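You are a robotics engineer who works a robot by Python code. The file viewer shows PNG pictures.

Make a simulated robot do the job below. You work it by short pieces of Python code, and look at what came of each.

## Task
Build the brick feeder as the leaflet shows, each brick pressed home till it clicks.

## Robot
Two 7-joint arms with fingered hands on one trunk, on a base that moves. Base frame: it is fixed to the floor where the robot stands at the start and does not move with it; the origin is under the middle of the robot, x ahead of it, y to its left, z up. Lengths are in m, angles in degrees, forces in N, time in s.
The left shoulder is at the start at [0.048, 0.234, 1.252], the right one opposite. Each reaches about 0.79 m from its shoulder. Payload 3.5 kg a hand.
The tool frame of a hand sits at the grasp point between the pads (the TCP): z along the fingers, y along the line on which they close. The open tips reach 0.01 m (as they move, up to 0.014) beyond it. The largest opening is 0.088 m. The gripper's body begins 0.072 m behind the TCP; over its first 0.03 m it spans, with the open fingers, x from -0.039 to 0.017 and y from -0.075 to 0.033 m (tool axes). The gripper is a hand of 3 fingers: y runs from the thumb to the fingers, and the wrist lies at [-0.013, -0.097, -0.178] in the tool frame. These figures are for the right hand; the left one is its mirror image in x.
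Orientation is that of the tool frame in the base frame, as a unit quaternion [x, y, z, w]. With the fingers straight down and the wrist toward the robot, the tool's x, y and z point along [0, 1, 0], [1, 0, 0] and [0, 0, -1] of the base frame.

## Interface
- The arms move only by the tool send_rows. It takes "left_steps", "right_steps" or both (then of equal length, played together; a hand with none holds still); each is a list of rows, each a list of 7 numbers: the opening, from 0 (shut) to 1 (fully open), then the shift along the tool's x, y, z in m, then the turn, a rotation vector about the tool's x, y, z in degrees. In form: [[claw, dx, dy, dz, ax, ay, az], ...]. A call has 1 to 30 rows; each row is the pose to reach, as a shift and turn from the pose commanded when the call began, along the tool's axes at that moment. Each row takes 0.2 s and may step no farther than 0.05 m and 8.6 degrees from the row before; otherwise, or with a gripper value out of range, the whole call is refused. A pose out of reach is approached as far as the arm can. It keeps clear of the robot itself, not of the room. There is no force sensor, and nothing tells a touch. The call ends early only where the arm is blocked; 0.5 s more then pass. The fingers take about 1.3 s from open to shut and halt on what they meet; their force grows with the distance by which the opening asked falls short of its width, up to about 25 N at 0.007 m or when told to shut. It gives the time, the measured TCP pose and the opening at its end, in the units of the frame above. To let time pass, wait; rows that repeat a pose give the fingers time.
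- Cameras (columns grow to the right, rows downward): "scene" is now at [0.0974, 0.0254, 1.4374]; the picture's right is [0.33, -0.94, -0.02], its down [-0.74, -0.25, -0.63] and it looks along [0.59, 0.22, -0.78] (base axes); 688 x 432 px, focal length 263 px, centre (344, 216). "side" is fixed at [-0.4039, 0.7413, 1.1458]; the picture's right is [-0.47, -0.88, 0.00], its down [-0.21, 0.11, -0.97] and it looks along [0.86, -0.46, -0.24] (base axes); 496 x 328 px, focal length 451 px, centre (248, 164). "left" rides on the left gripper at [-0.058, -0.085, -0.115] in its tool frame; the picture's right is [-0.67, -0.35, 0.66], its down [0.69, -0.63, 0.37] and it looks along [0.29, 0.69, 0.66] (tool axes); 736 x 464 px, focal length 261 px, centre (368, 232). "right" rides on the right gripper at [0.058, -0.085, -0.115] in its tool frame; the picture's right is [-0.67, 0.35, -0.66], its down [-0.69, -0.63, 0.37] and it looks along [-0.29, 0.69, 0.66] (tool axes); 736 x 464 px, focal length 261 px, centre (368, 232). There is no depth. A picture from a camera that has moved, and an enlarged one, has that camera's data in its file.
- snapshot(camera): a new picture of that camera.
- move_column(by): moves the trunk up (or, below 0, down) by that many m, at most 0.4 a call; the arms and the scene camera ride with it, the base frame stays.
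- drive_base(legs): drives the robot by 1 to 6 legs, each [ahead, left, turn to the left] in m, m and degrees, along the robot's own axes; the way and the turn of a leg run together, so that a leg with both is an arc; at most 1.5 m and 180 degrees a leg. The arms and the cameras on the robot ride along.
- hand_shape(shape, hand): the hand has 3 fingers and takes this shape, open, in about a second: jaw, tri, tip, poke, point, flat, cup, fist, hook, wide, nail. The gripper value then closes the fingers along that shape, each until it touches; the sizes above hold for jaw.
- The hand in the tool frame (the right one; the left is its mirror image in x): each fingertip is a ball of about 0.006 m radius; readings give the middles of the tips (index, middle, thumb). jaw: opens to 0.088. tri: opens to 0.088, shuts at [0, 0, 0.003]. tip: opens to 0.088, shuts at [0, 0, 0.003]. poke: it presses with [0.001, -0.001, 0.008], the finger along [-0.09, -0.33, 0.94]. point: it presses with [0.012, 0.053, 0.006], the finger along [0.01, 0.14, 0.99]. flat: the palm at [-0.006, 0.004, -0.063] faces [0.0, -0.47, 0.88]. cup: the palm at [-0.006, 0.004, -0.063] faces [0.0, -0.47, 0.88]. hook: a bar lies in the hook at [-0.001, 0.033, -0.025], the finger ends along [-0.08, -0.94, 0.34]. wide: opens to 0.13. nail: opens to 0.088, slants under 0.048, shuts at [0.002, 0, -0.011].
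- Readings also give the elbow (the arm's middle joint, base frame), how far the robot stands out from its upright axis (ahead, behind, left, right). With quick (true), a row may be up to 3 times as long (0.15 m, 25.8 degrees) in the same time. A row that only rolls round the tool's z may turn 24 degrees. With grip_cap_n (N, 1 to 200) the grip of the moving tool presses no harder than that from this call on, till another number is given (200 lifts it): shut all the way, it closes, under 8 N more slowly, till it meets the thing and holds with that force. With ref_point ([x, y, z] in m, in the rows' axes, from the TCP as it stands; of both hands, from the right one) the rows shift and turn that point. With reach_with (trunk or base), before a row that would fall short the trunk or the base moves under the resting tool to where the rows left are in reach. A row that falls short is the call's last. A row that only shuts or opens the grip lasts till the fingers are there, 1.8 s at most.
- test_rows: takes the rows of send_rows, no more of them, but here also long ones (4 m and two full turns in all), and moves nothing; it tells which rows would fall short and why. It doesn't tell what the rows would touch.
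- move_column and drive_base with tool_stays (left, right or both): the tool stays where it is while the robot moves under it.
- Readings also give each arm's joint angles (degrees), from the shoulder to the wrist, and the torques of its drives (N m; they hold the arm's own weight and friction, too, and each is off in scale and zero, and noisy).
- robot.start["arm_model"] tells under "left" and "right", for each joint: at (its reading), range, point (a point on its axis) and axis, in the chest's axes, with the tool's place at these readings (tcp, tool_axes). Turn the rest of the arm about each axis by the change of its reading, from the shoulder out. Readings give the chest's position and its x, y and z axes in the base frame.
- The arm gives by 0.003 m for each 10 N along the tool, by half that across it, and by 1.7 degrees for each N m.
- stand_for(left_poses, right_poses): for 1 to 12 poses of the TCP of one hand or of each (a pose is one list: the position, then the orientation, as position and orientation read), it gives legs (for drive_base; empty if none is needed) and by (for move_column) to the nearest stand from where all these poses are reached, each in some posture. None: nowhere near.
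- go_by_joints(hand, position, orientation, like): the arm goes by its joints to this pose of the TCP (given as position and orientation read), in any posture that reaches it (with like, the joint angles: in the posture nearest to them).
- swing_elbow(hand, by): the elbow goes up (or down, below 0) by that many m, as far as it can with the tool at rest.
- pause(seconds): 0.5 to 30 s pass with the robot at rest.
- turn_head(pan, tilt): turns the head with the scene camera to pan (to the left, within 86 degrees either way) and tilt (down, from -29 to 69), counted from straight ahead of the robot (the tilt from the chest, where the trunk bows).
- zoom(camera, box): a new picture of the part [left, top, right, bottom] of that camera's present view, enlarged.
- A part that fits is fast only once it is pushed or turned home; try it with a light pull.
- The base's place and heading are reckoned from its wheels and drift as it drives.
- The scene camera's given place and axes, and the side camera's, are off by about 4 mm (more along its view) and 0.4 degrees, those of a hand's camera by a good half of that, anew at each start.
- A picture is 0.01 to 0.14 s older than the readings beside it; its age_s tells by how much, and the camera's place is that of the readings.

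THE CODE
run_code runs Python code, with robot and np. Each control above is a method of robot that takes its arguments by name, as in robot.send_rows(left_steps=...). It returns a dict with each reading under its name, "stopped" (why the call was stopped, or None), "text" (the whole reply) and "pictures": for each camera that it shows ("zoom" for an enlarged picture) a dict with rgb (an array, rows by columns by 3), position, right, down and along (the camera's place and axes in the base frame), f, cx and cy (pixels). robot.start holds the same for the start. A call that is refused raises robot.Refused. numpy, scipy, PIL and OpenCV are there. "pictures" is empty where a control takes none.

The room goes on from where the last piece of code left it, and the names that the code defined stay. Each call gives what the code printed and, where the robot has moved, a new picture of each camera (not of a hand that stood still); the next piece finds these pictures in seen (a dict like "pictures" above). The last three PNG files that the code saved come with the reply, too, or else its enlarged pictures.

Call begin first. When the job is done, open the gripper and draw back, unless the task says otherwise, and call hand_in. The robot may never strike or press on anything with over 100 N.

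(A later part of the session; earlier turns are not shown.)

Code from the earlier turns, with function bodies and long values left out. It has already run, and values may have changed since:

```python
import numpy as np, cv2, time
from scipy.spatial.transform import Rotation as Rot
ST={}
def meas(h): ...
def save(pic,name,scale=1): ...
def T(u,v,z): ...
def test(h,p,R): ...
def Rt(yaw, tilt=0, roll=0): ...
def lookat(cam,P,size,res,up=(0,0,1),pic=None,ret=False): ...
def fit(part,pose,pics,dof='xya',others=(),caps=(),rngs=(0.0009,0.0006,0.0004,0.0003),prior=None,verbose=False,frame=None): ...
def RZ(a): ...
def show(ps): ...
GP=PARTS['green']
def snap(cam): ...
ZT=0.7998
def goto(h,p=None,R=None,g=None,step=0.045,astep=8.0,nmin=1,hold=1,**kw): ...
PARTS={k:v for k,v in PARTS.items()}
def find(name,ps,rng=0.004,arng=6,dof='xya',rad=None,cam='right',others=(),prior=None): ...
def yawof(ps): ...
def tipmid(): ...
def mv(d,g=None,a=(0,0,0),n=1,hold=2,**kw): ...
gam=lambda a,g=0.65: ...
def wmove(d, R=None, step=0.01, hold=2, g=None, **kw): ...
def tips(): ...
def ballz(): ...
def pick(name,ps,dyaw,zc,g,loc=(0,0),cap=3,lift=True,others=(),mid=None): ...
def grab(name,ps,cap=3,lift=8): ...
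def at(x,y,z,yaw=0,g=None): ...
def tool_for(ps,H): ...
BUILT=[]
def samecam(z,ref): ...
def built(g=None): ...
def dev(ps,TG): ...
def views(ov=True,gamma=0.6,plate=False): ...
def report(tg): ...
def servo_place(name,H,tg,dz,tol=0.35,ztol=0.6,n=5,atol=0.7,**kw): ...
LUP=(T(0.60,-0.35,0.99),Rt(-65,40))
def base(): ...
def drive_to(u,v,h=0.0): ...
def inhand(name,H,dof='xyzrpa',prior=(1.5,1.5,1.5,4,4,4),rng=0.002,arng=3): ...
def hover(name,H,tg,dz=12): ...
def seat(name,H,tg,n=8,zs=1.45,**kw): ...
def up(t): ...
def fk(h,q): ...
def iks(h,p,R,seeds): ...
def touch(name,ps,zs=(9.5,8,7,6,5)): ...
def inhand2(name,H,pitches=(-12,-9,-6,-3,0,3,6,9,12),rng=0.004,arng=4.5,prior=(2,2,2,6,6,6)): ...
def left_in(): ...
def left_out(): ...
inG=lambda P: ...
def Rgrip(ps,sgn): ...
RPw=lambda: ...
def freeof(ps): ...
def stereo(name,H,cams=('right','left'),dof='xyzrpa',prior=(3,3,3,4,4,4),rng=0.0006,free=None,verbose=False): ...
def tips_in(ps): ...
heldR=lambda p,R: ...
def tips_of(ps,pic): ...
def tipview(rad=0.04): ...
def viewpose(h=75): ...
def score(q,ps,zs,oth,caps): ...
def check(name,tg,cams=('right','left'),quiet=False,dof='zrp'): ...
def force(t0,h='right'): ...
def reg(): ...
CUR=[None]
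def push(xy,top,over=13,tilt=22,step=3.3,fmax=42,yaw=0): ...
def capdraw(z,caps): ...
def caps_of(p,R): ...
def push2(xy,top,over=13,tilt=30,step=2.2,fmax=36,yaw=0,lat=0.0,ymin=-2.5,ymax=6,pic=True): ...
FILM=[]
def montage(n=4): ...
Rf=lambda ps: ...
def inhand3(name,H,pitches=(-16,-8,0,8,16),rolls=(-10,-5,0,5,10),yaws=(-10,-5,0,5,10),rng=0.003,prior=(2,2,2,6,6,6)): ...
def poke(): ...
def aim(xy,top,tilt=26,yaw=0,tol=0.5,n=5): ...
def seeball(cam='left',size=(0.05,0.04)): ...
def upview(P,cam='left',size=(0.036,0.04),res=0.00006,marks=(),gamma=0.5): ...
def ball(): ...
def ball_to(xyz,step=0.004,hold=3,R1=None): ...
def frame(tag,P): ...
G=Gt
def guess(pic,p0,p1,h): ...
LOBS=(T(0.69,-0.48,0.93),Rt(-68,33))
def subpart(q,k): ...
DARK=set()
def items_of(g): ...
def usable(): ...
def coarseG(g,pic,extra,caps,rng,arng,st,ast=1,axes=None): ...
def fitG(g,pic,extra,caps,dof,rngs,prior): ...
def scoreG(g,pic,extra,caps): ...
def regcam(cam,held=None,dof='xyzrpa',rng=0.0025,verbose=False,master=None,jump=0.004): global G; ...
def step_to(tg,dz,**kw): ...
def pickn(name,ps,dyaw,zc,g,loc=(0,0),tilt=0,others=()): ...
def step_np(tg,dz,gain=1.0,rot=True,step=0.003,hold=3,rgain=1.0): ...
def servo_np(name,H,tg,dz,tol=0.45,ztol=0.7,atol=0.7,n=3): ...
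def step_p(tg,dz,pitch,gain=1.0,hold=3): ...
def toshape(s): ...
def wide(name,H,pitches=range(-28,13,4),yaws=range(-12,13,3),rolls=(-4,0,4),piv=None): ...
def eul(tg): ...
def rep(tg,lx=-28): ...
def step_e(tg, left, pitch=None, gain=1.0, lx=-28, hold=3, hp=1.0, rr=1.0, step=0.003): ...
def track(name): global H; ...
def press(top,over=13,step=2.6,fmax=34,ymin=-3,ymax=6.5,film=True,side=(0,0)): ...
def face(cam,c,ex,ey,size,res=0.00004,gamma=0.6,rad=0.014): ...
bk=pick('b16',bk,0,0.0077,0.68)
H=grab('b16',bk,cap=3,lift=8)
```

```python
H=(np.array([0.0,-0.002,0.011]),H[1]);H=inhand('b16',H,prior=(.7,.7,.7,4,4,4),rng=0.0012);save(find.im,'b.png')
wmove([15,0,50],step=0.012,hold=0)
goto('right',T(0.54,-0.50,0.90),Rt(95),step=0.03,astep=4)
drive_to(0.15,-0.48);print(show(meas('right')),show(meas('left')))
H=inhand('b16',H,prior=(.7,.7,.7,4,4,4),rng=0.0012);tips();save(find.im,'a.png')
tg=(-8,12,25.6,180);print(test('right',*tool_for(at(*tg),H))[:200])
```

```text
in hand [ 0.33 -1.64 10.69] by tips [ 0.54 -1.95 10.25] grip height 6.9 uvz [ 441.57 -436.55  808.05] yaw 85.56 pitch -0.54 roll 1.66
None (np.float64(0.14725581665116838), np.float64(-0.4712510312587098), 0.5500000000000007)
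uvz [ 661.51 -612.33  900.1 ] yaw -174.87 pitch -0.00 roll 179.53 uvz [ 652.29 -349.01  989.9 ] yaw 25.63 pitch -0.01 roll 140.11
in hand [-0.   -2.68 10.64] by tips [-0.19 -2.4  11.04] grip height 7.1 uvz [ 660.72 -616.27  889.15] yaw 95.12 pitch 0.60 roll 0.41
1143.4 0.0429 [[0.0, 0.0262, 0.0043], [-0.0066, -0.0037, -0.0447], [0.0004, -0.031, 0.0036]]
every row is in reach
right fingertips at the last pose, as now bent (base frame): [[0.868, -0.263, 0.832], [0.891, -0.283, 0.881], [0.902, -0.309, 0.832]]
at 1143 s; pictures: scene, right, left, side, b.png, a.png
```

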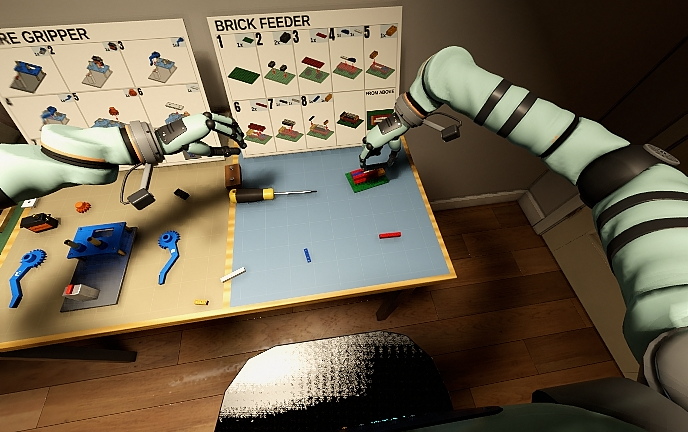

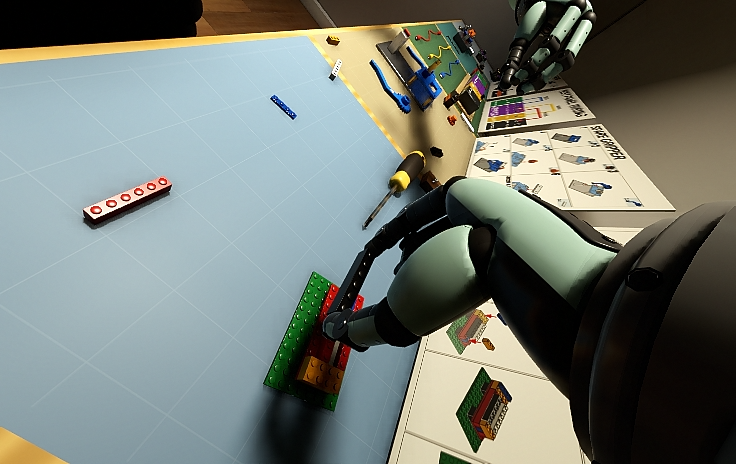

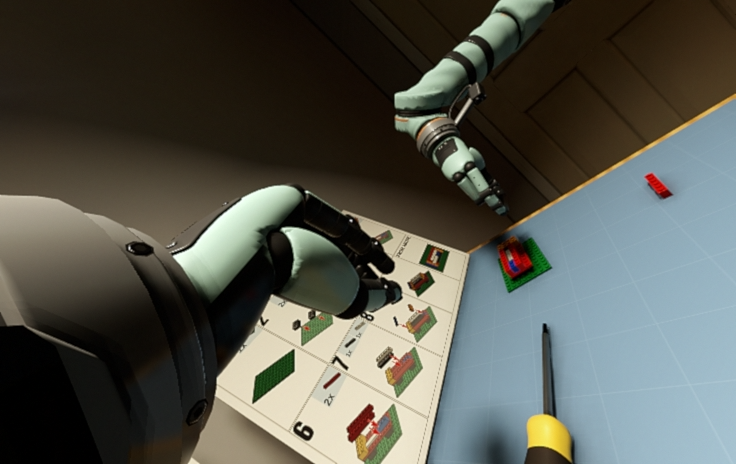

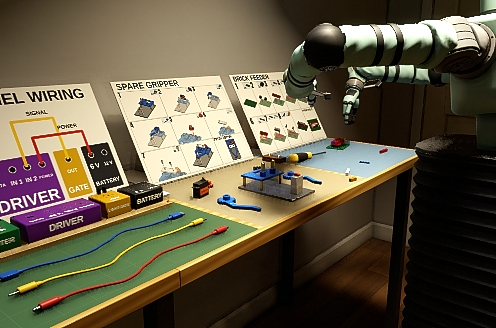

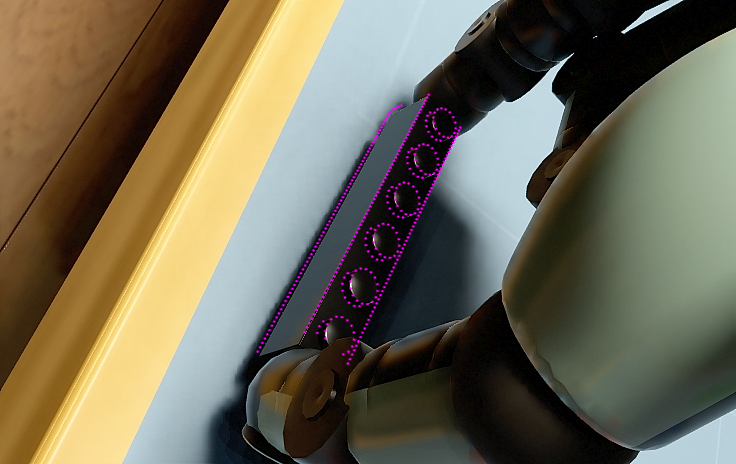

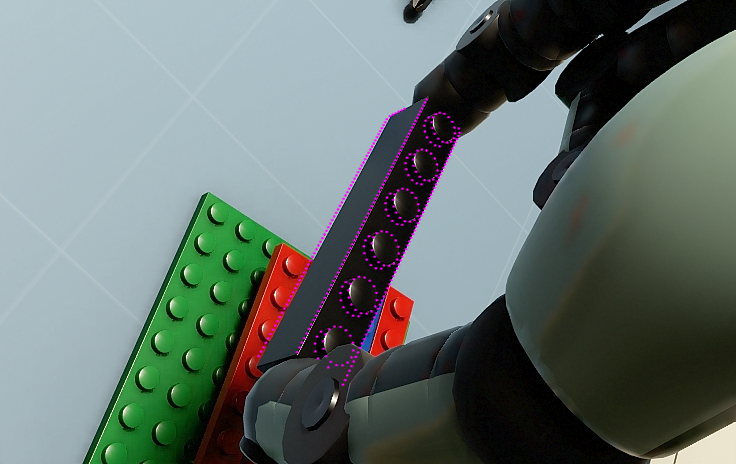

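```python
CUR[0]=lambda p,R:(PARTS['b16'],(p+R.apply(H[0]),R*H[1]))
reg();print(show(G))
def obs(ang,dz=0.0,dr=0.0):
    Rz=Rot.from_euler('z',ang,degrees=True);c=np.r_[T(0.70,-0.61,0)[:2],0];d=LOBS[0]-c;d[:2]*=1+dr/np.linalg.norm(d[:2]);return (c+Rz.apply(d)+[0,0,dz],Rz*LOBS[1])
p,R=tool_for(at(*tg),H);goto('right',p+[0,0,0.04],R,step=0.02,astep=4,hold=2);reg()
p,R=tool_for(at(*tg),H);goto('right',p+[0,0,0.012],R,step=0.01,hold=2)
L3=obs(25,-0.02,0.02);print(show(L3),test('left',*L3)[:150]);goto('left',L3[0]+[0,0,0.03],L3[1],step=0.03,hold=0);goto('left',*L3,step=0.02,hold=3)
print(inG(snap('left')['position']))
H=stereo('b16',H,rng=0.001);report(tg);H=stereo('b16',H,rng=0);report(tg);tips();save(views(),'a.png');save(views(False),'b.png')
```

```text
uvz [ 704.13 -608.77  799.8 ] yaw -75.73 pitch 0.00 roll 0.00
uvz [ 626.18 -478.98  910.  ] yaw 47.00 pitch 0.00 roll 147.00 every row is in reach
left fingertips at the last pose, as now bent (base frame): [[0.767, -0.217, 0.912], [0.772, -0.204, 0.912], [0.755, -0.207, 0.9
[-226.6107 -171.666   161.8598]
dev [ 2.9  -0.89 11.5 ] rot [ 0.53 -0.45 -0.42] | hand [-0.41 -1.95 11.15] [0.06, 0.23] j1 15.6 j6 0.17
dev [ 2.85 -0.85 11.45] rot [ 0.61 -0.33 -0.36] | hand [-0.44 -1.91 11.2 ] [0.05, 0.23] j1 15.6 j6 0.17
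1148.9 0.0428 [[0.0, 0.0262, 0.0043], [-0.0066, -0.0037, -0.0447], [0.0004, -0.031, 0.0036]]
at 1149 s; pictures: scene, right, left, side, a.png, b.png
```

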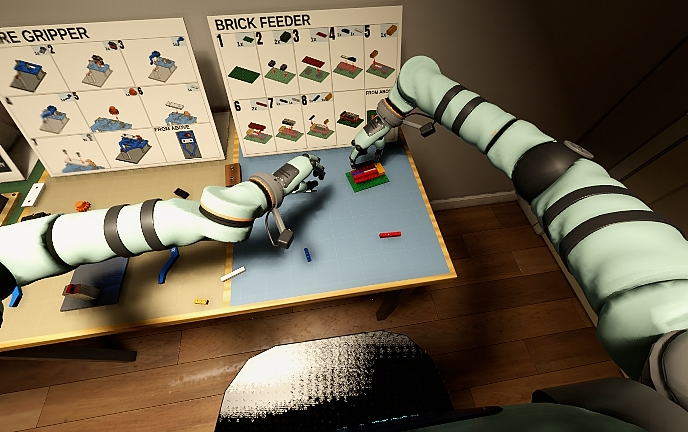

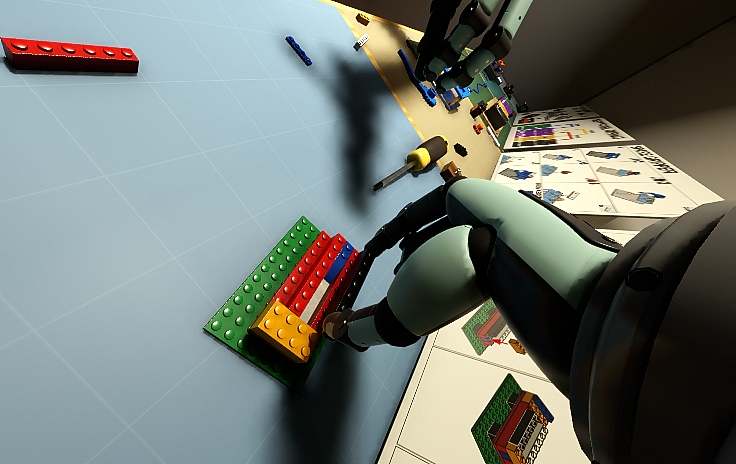

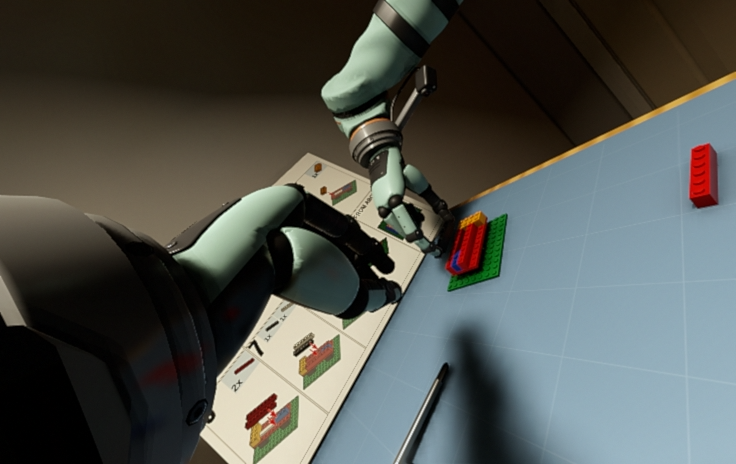

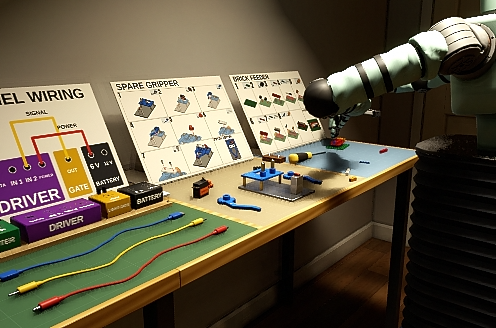

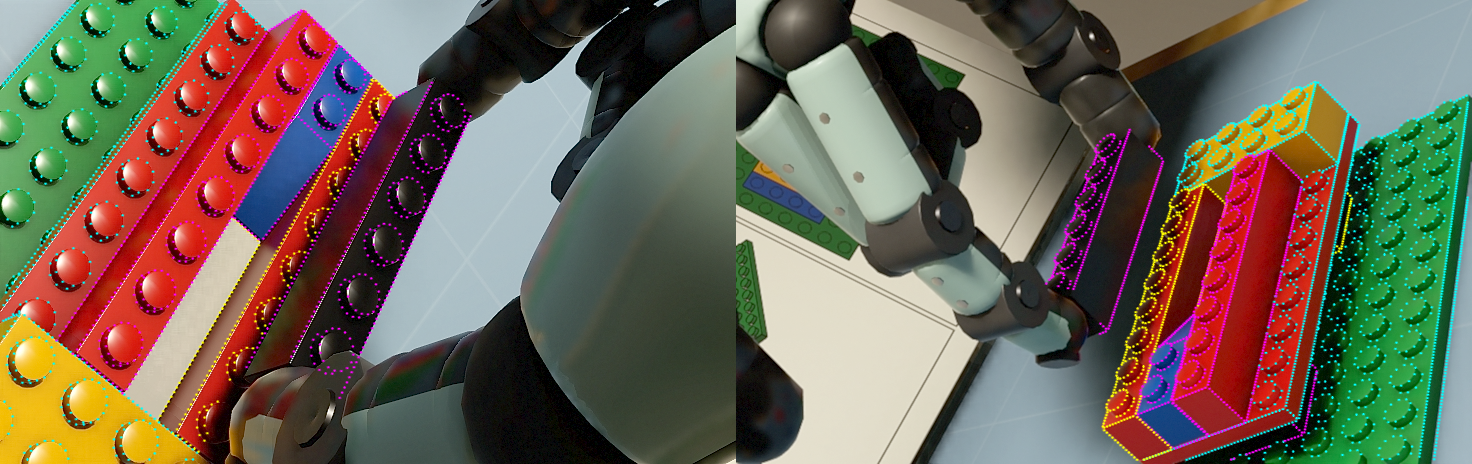

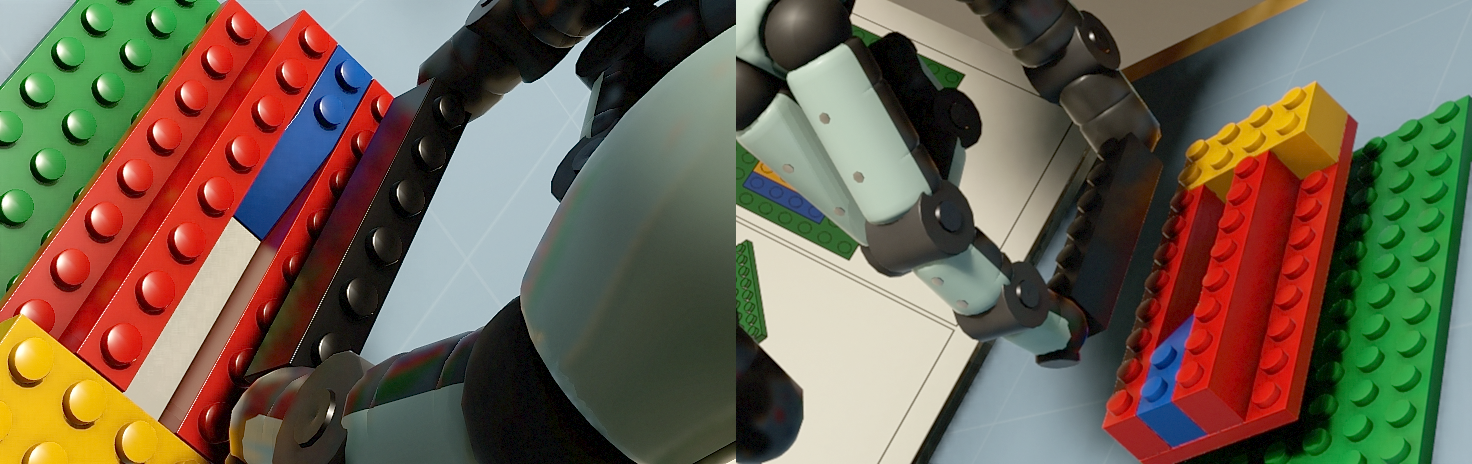

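```python
H=servo_place('b16',H,tg,5.0,n=3,tol=0.5,ztol=0.8)
H=servo_place('b16',H,tg,3.2,n=3,tol=0.4,ztol=0.5,atol=0.6);tips();save(views(),'a.png');save(views(False,gamma=0.45),'b.png')
```

```text
dev [ 2.85 -0.85 11.45] rot [ 0.61 -0.33 -0.36] | hand [-0.44 -1.91 11.2 ] [0.05, 0.23] j1 15.6 j6 0.17
dev [-0.35  0.52  4.69] rot [-0.1   0.66  0.06] | hand [-0.58 -1.97 11.48] [0.07, 0.23] j1 15.8 j6 0.17
dev [-0.2   0.02  4.3 ] rot [-0.1   0.05  0.06] | hand [-0.54 -1.9  11.46] [0.08, 0.16] j1 15.3 j6 0.19
dev [-0.2   0.02  4.3 ] rot [-0.1   0.05  0.06] | hand [-0.54 -1.9  11.46] [0.08, 0.16] j1 15.3 j6 0.19
dev [-0.42  0.47  3.54] rot [0.1  0.24 0.17] | hand [-0.62 -1.81 11.57] [0.07, 0.22] j1 15.7 j6 0.18
dev [-0.07 -0.33  2.9 ] rot [-0.29  0.29  0.15] | hand [-0.55 -1.64 11.59] [0.06, 0.15] j1 16.0 j6 0.14
1152.9 0.0428 [[0.0, 0.0262, 0.0043], [-0.0066, -0.0037, -0.0447], [0.0004, -0.031, 0.0036]]
at 1153 s; pictures: scene, right, side, a.png, b.png
```

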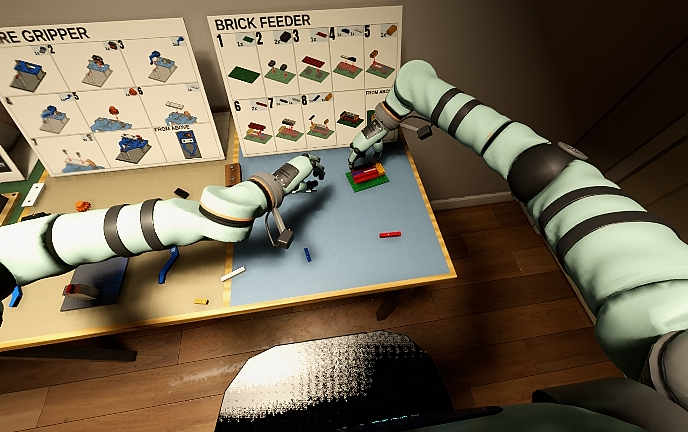

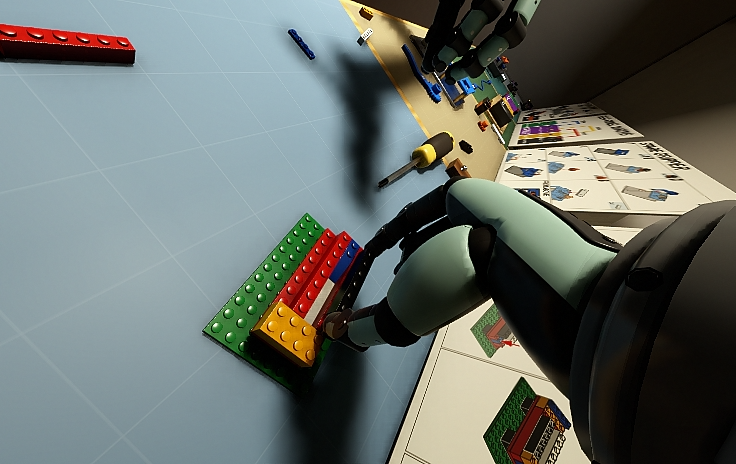

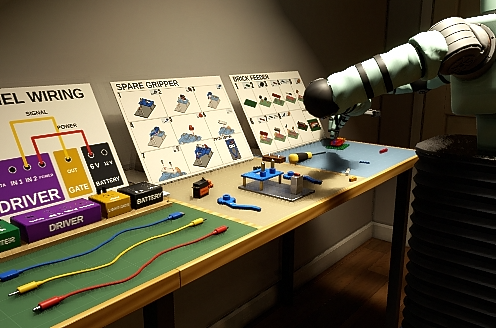

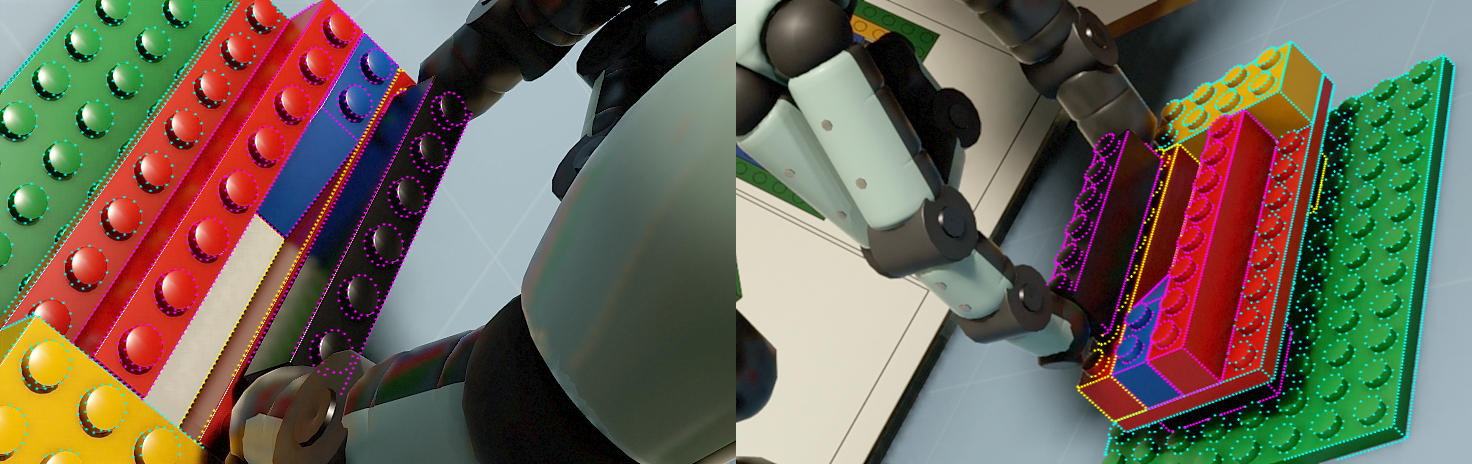

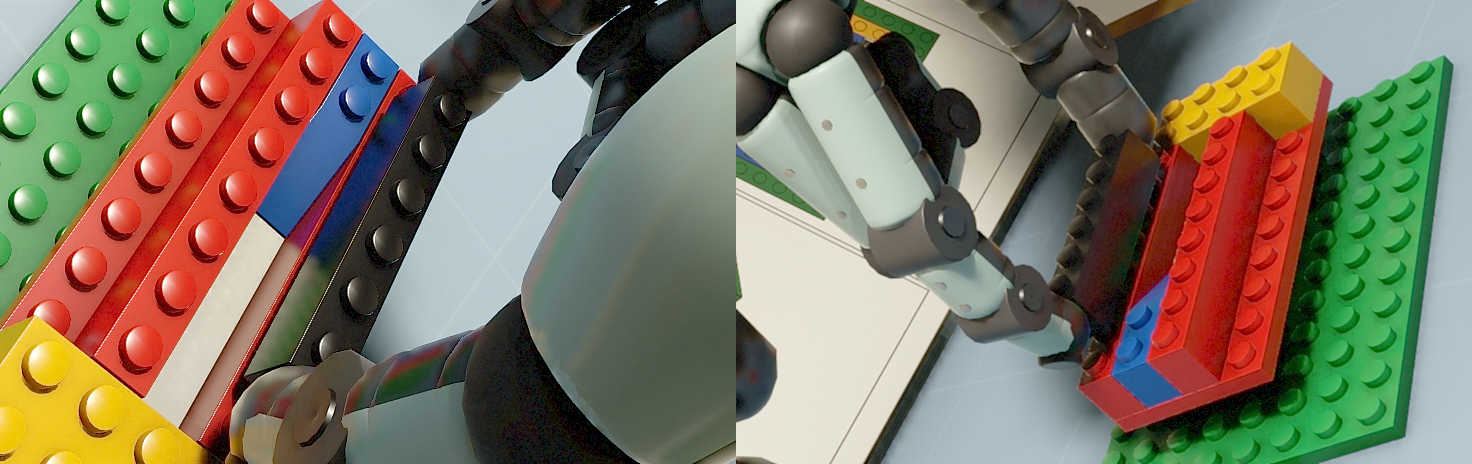

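```python
def seat2(name,H,tg,n=6,zs=1.5,**kw):
    t0=np.array(ST['right_joint torques'])
    for i in range(n):
        d,a=dev(stereo.ps,at(*tg));e=np.hypot(*d[:2]);F=-force(t0)[2]
        if d[2]<zs and e<0.35 and abs(a[2])<0.8: print('seated, F %.1f'%F);return H,True
        if F>2.6: print('load %.1f'%F);return H,False
        dz=-0.8 if (e<0.7 or d[2]>3.2) else (0 if d[2]>1.95 else 0.3)
        step_to(tg,d[2]+dz,rot=abs(a[2])>0.6,gain=0.75 if dz==0 else 0.85);H=stereo(name,H,**kw);report(tg)
    return H,False
H,ok=seat2('b16',H,tg,n=5);tips();save(views(),'a.png')
```

```text
dev [-0.56  0.2   2.39] rot [-0.3   0.49  0.31] | hand [-0.52 -1.39 11.54] [0.07, 0.2] j1 15.5 j6 0.18
dev [1.13 0.47 1.06] rot [-0.74  2.38  1.23] | hand [-0.78 -2.19 12.09] [0.06, 0.32] j1 15.7 j6 0.18
base now uvz [ 703.9  -608.34  799.8 ] yaw -75.07 pitch 0.00 roll 0.00
dev [ 0.   -0.33  2.03] rot [ 0.38 -1.67 -1.29] | hand [-0.58 -1.93 11.63] [0.06, 0.19] j1 15.9 j6 0.13
dev [0.5  0.4  1.09] rot [-0.77  1.35  0.56] | hand [-0.74 -1.99 12.1 ] [0.06, 0.37] j1 15.5 j6 0.20
dev [-0.08  0.18  1.04] rot [2.17 0.12 0.11] | hand [-1.09 -1.63 11.6 ] [0.06, 0.36] j1 15.1 j6 0.12
1157.4 0.0429 [[0.0, 0.0262, 0.0043], [-0.0066, -0.0037, -0.0447], [0.0004, -0.031, 0.0036]]
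at 1157 s; pictures: scene, side, a.png
```

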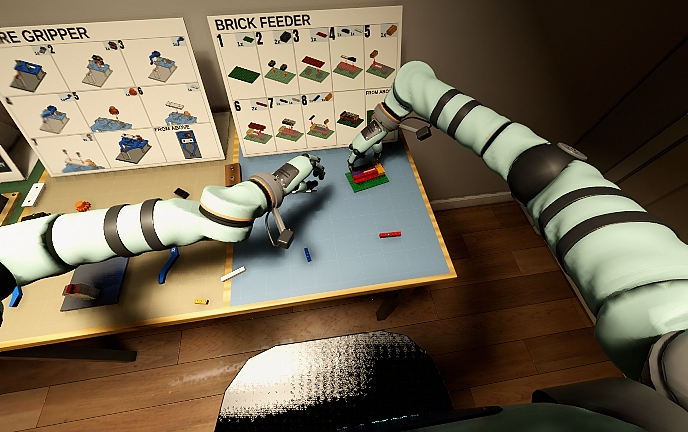

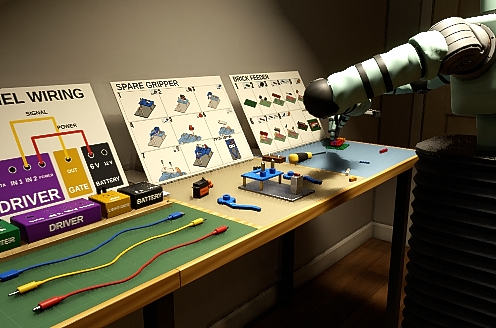

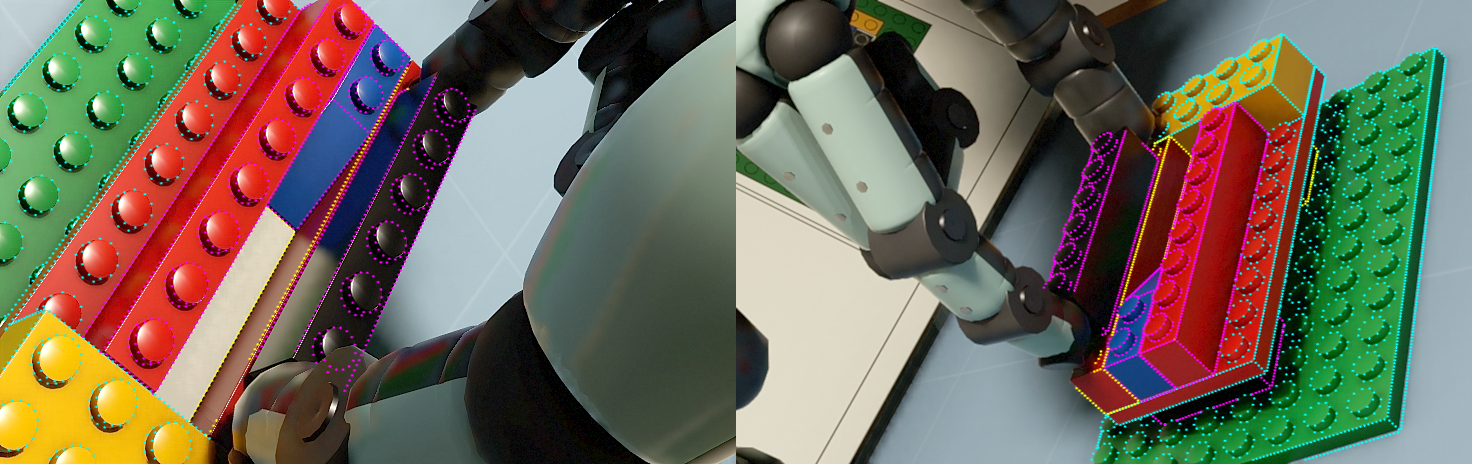

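```python
q=PARTS['b16'];oth=[(GP,G)]+built()
for zz_ in (1.4,1.7):
    g=fit(q,at(-8,12,25.6+zz_,180),stereo.zs[:1],'xyra',others=oth,caps=stereo.caps,rngs=(0.0009,0.0006,0.0004,0.0003),prior=(3,3,4,4),frame=G[1],verbose=True)
P=at(-8,12,30)[0]
save(np.hstack([gam(lookat('side',P,(0.07,0.05),0.07/736),0.5),gam(lookat('scene',P,(0.08,0.0572),0.08/736),0.5)[:525]]) if False else gam(lookat('side',P,(0.07,0.05),0.07/736),0.5),'a.png')
save(gam(lookat('scene',P,(0.1,0.06),0.1/900),0.5),'b.png');save(gam(lookat('left',P,(0.07,0.045),0.07/900),0.4),'c.png')
```

```text
fit [ 0.31 -0.05  0.    1.88  0.    0.07] [(291, 343, 0.076)] sd [0.4  0.11 0.69 0.15]
fit [ 0.46 -0.23  0.    1.75  0.    0.06] [(285, 345, 0.07)] sd [0.37 0.11 0.69 0.17]
at 1157 s; pictures: a.png, b.png, c.png
```

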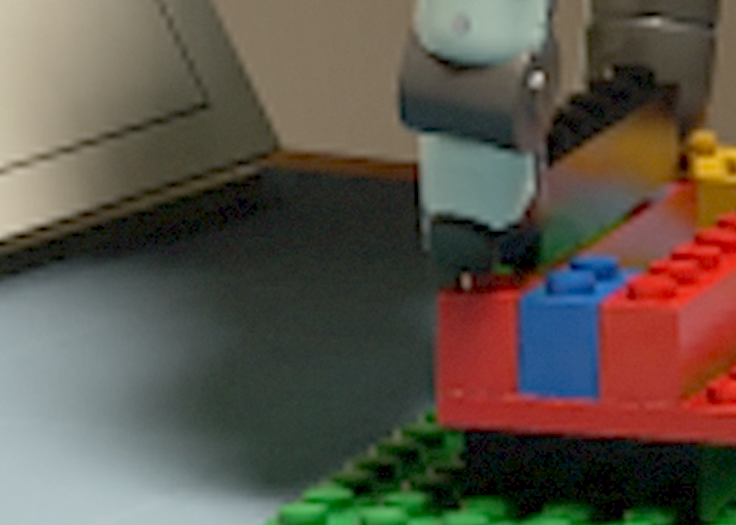

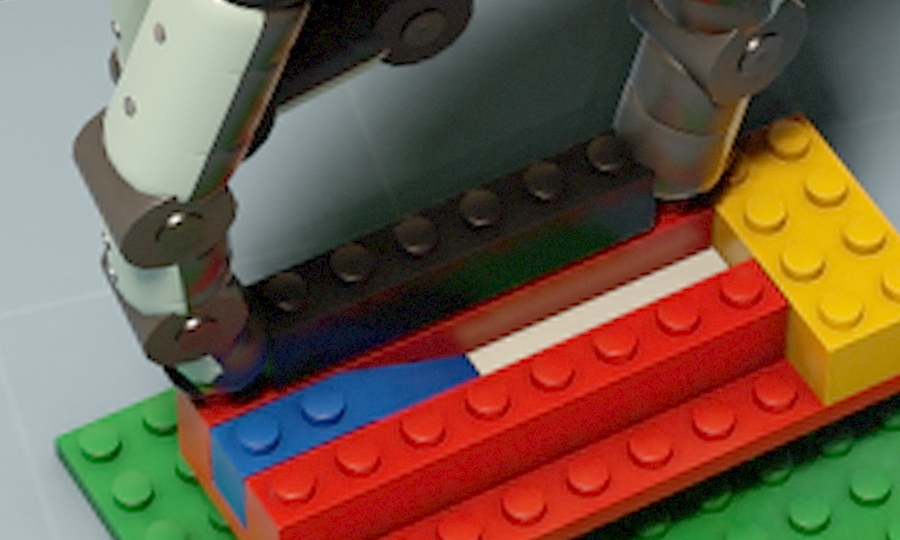

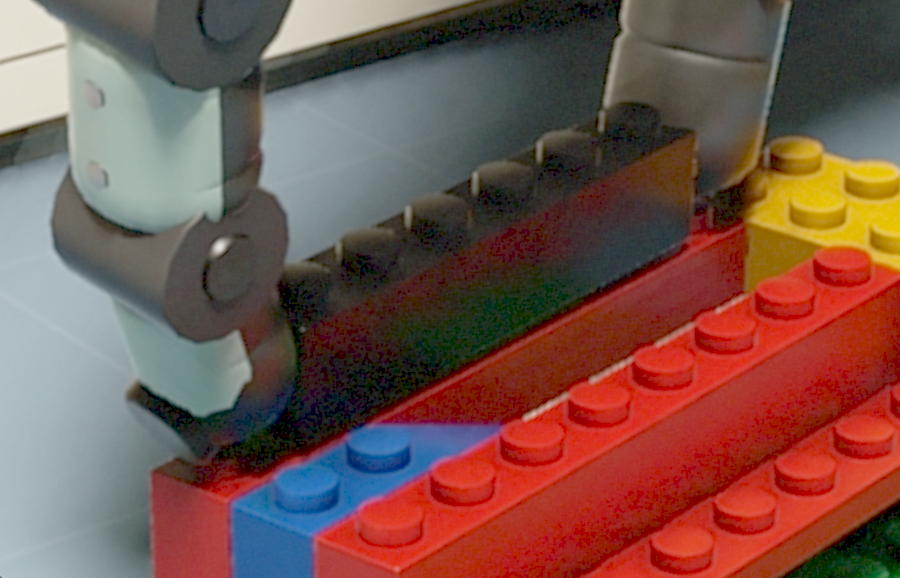

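```python
mv([0,0,0],g=0.60,hold=2);tips()
wmove([0,0,5],step=0.002,hold=0);wmove([0,0,35],step=0.01,hold=1)
CUR[0]=lambda p,R:(PARTS['b16'],at(-8,12,26.6,180))
poke()
goto('right',at(-8,12,66)[0],Rt(yawof(G)+90+85,26),hold=3)
reg();stereo('b16',H,free=up(tg));report(tg);save(views(),'a.png')
g=fit(q,at(-8,12,27,180),stereo.zs[:1],'xyra',others=[(GP,G)]+built(),caps=stereo.caps,rngs=(0.0009,0.0006,0.0004,0.0003),prior=(3,3,4,4),frame=G[1],verbose=True)
```

```text
1158.9 0.0557 [[-0.0008, 0.032, 0.0037], [-0.0068, -0.0025, -0.0402], [-0.0002, -0.0338, 0.0028]]
dev [-0.   -0.12  1.43] rot [ 0.94 -0.13 -0.05] | hand [  0.49 -14.    35.26] [0.07, 0.14] j1 15.2 j6 0.26
fit [-0.11 -0.06  0.    1.04  0.   -0.01] [(375, 412, 0.058)] sd [0.12 0.11 0.81 0.11]
at 1166 s; pictures: scene, right, side, a.png
```

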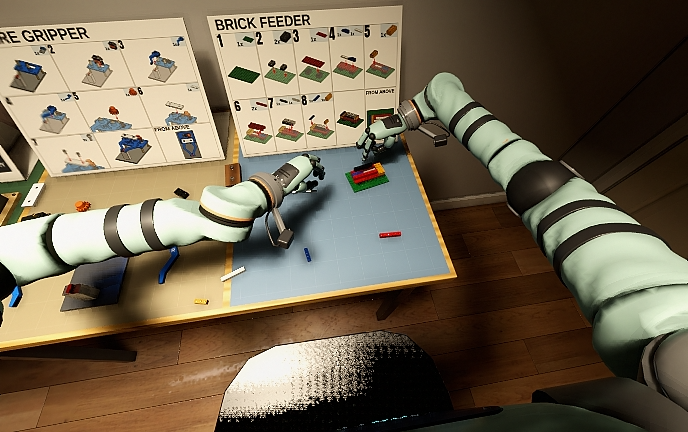

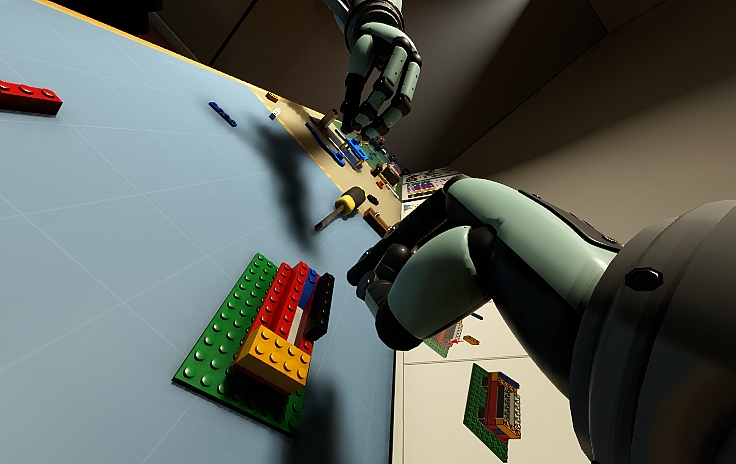

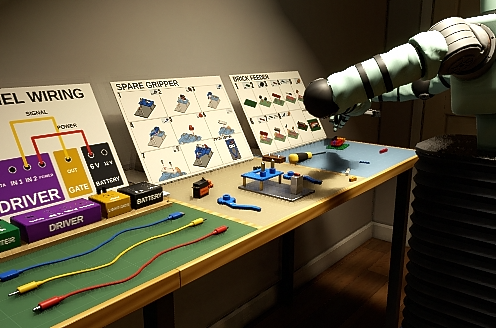

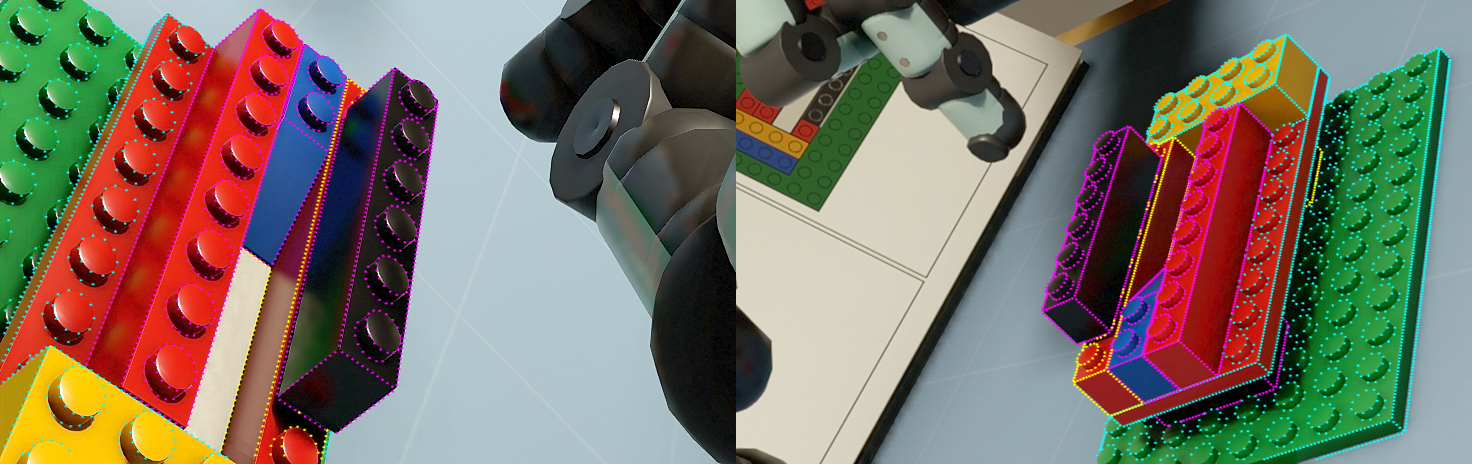

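```python
goto('left',*obs(-3,0,0.01),step=0.02,hold=2)
TOP=25.6+9.6+1.4+1.5
aim((-16,12),TOP,yaw=88,tol=0.35,n=6);b=ball();a=upview(at(b[0],12,b[2]-5)[0],marks=[(at(*b)[0],0.006),(at(b[0],12,b[2])[0],0),(at(-20,12,TOP)[0],0),(at(-28,12,TOP)[0],0)]);save(a,'a.png');print(ST['right_joint angles'])
```

```text
aim [-16.   12.3  48.2]
[61.5, 28.9, -33.5, 40.9, 146.1, -105.0, -62.8]
at 1171 s; pictures: scene, right, left, side, a.png
```

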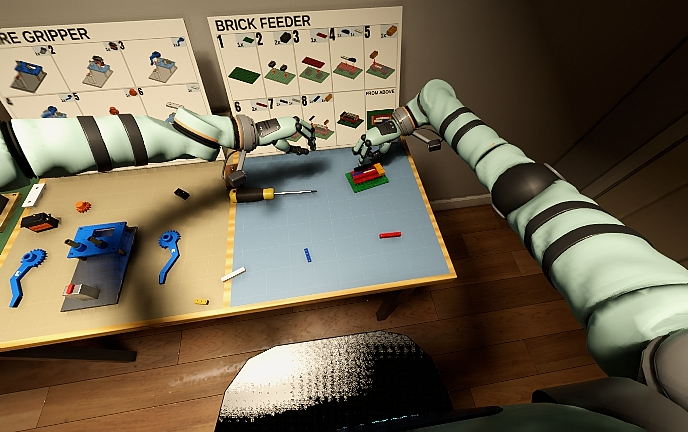

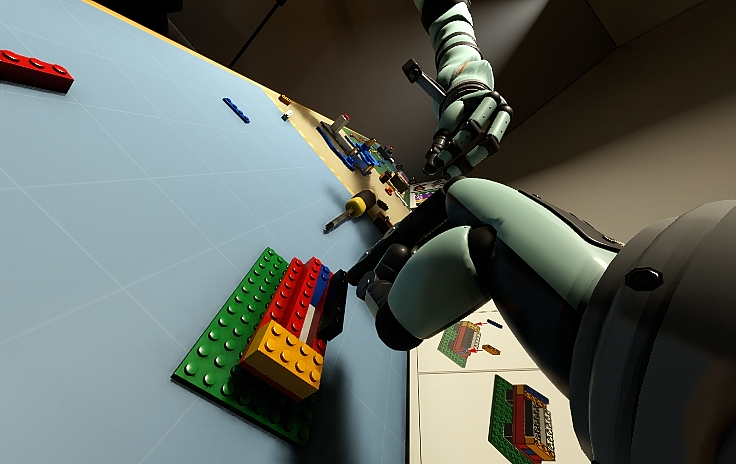

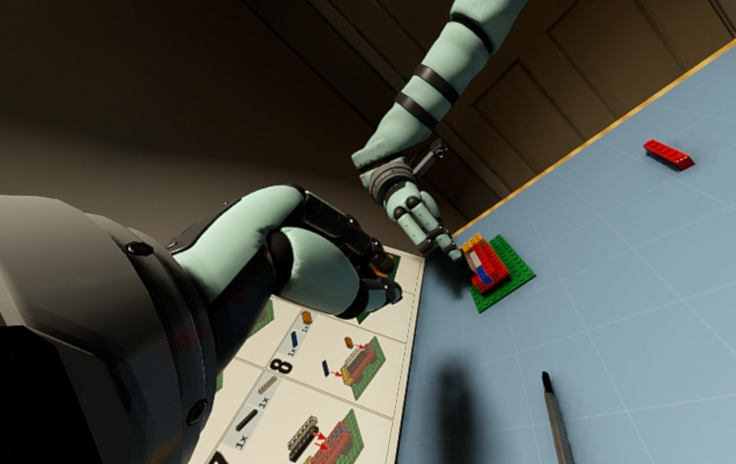

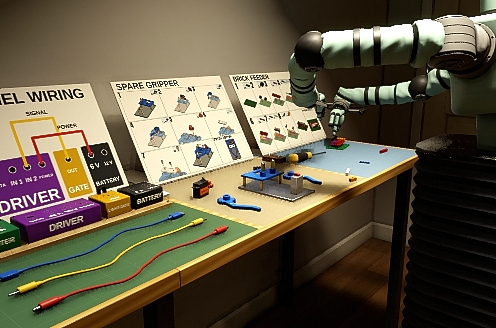

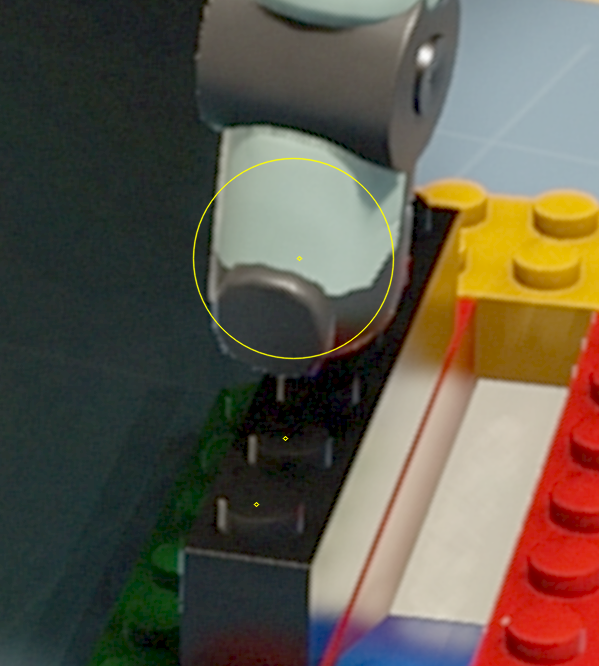

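```python
press(TOP,over=13,side=(0,0.4));f1=FILM[:2]+FILM[-2:]
aim((8,12.3),TOP-0.2,yaw=82,tol=0.45);print(ST['right_joint angles']);press(TOP-0.2,over=14);FILM[:]=f1+FILM[:2]+FILM[-2:];save(montage(4),'b.png')
wmove([0,0,20],step=0.01,hold=2);reg();check('b16',tg);save(views(),'a.png');print(show(G))
```

```text
press [-16.   12.3  48.2] 3mm:4N(2,0) 5mm:8N(2,1) 8mm:14N(2,2) 10mm:19N(2,1) 13mm:24N(2,2)
base now uvz [ 705.19 -611.39  799.8 ] yaw -75.36 pitch 0.00 roll 0.00
aim [ 8.5 11.9 46.9]
[57.9, 32.6, -31.0, 45.4, 143.6, -100.2, -61.2]
press [ 8.5 11.9 46.9] 3mm:4N(2,1) 5mm:9N(2,1) 8mm:11N(2,1) 10mm:17N(2,1) 13mm:23N(2,1) 14mm:22N(2,1)
base now uvz [ 704.54 -613.33  799.8 ] yaw -75.62 pitch 0.00 roll 0.00
check b16 gap (12,12):-0.02 (-28,12):-0.04 [0.07, 0.1]
uvz [ 704.54 -613.33  799.8 ] yaw -75.62 pitch 0.00 roll 0.00
at 1193 s; pictures: scene, right, side, b.png, a.png
```

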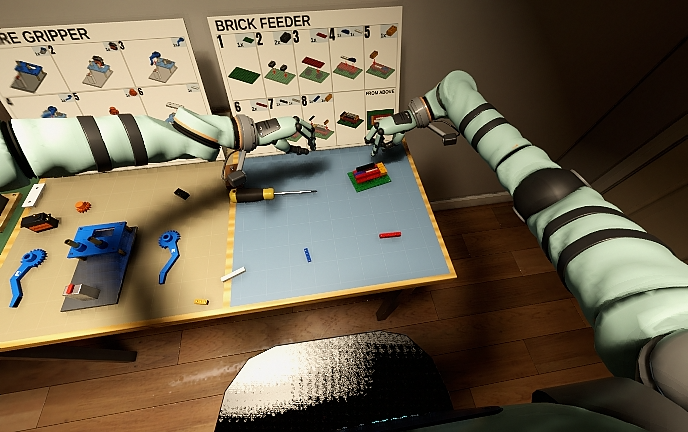

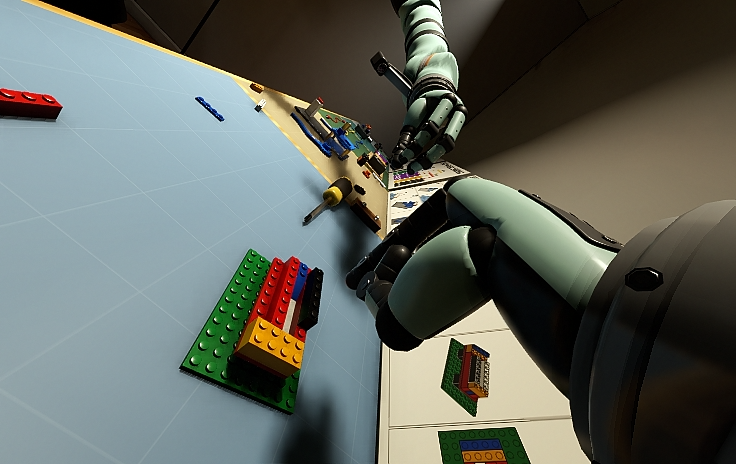

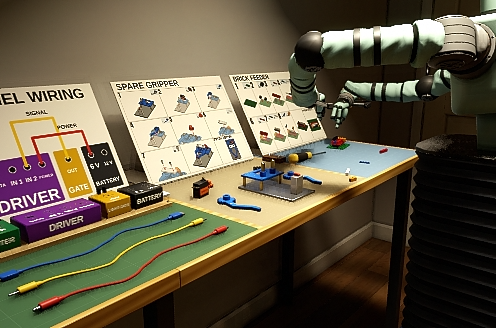

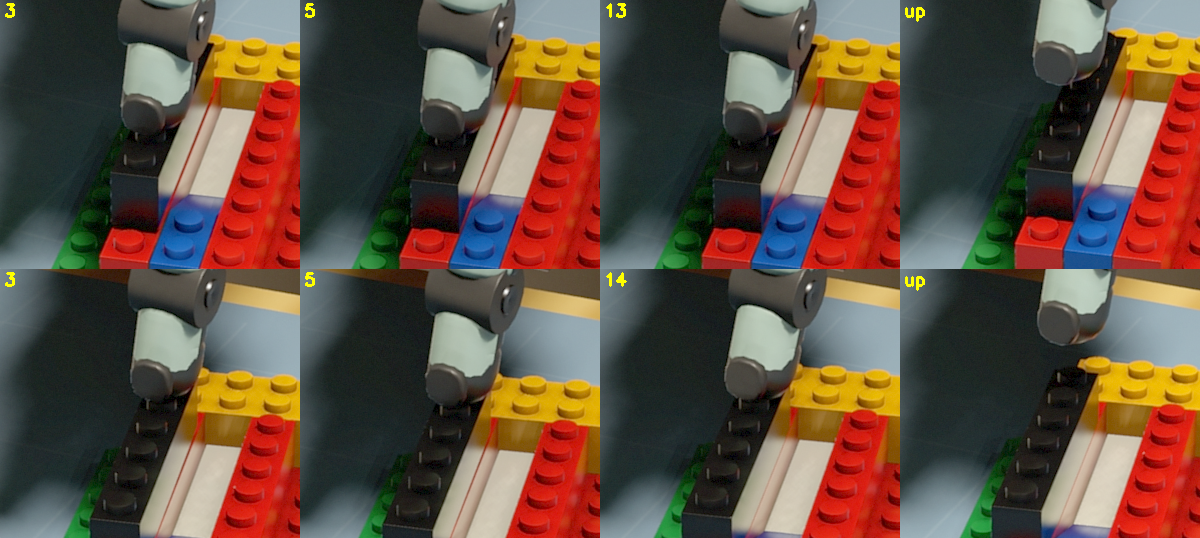

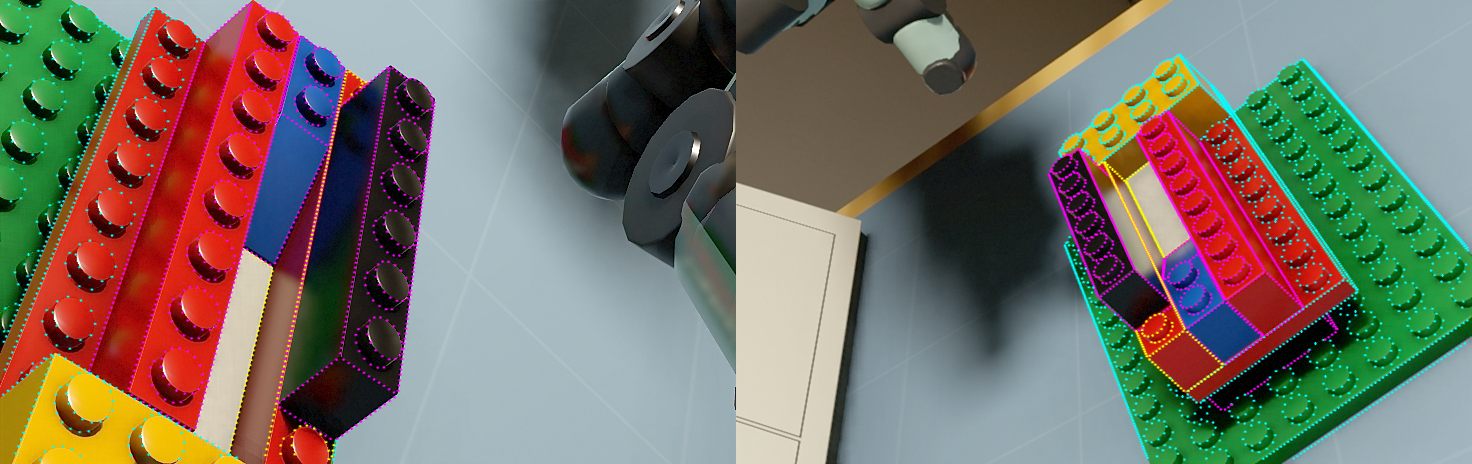

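```python
BUILT.append(('b16',-8,12,25.6,180));DARK.add((-8,12,25.6));CUR[0]=None
wmove([0,0,30],step=0.02,hold=0)
goto('right',T(0.62,-0.64,0.92),Rt(100));toshape('tip')
goto('left',T(0.66,-0.33,0.99),LUP[1])
drive_to(0.05,-0.24)
wh=(T(0.493,-0.293,ZT),RZ(111))
print(show(meas('left')),test('right',wh[0]+[0,0,0.007],Rt(111))[:200])
goto('right',wh[0]+[0,0,0.07],Rt(111),0.70,hold=3);print(ST['right_joint angles'])
wh=find('b16',wh,rng=0.016,arng=9);save(find.im,'a.png');tips()
```

```text
None (np.float64(0.053516604620173186), np.float64(-0.24425673589468944), 0.14999999999999858)
uvz [ 567.94 -102.29  987.9 ] yaw 24.25 pitch 0.48 roll 140.26 every row is in reach
right fingertips at the last pose, as now bent (base frame): [[0.534, -0.051, 0.805], [0.575, -0.084, 0.847], [0.602, -0.123, 0.806]]
[57.5, 37.7, -47.5, 95.0, 119.6, -92.8, -27.2]
fit [-0.08  0.21  0.    0.    0.    0.66] [(376, 420, 0.061)] sd [0.05 0.05 0.11]
b16 uvz [ 486.75 -295.42  799.8 ] yaw 113.16 pitch 0.00 roll 0.00
1202.5 0.0619 [[0.0001, 0.0353, 0.0041], [-0.0082, -0.0033, -0.0399], [-0.0011, -0.0375, 0.0024]]
at 1202 s; pictures: scene, right, left, side, a.png
```

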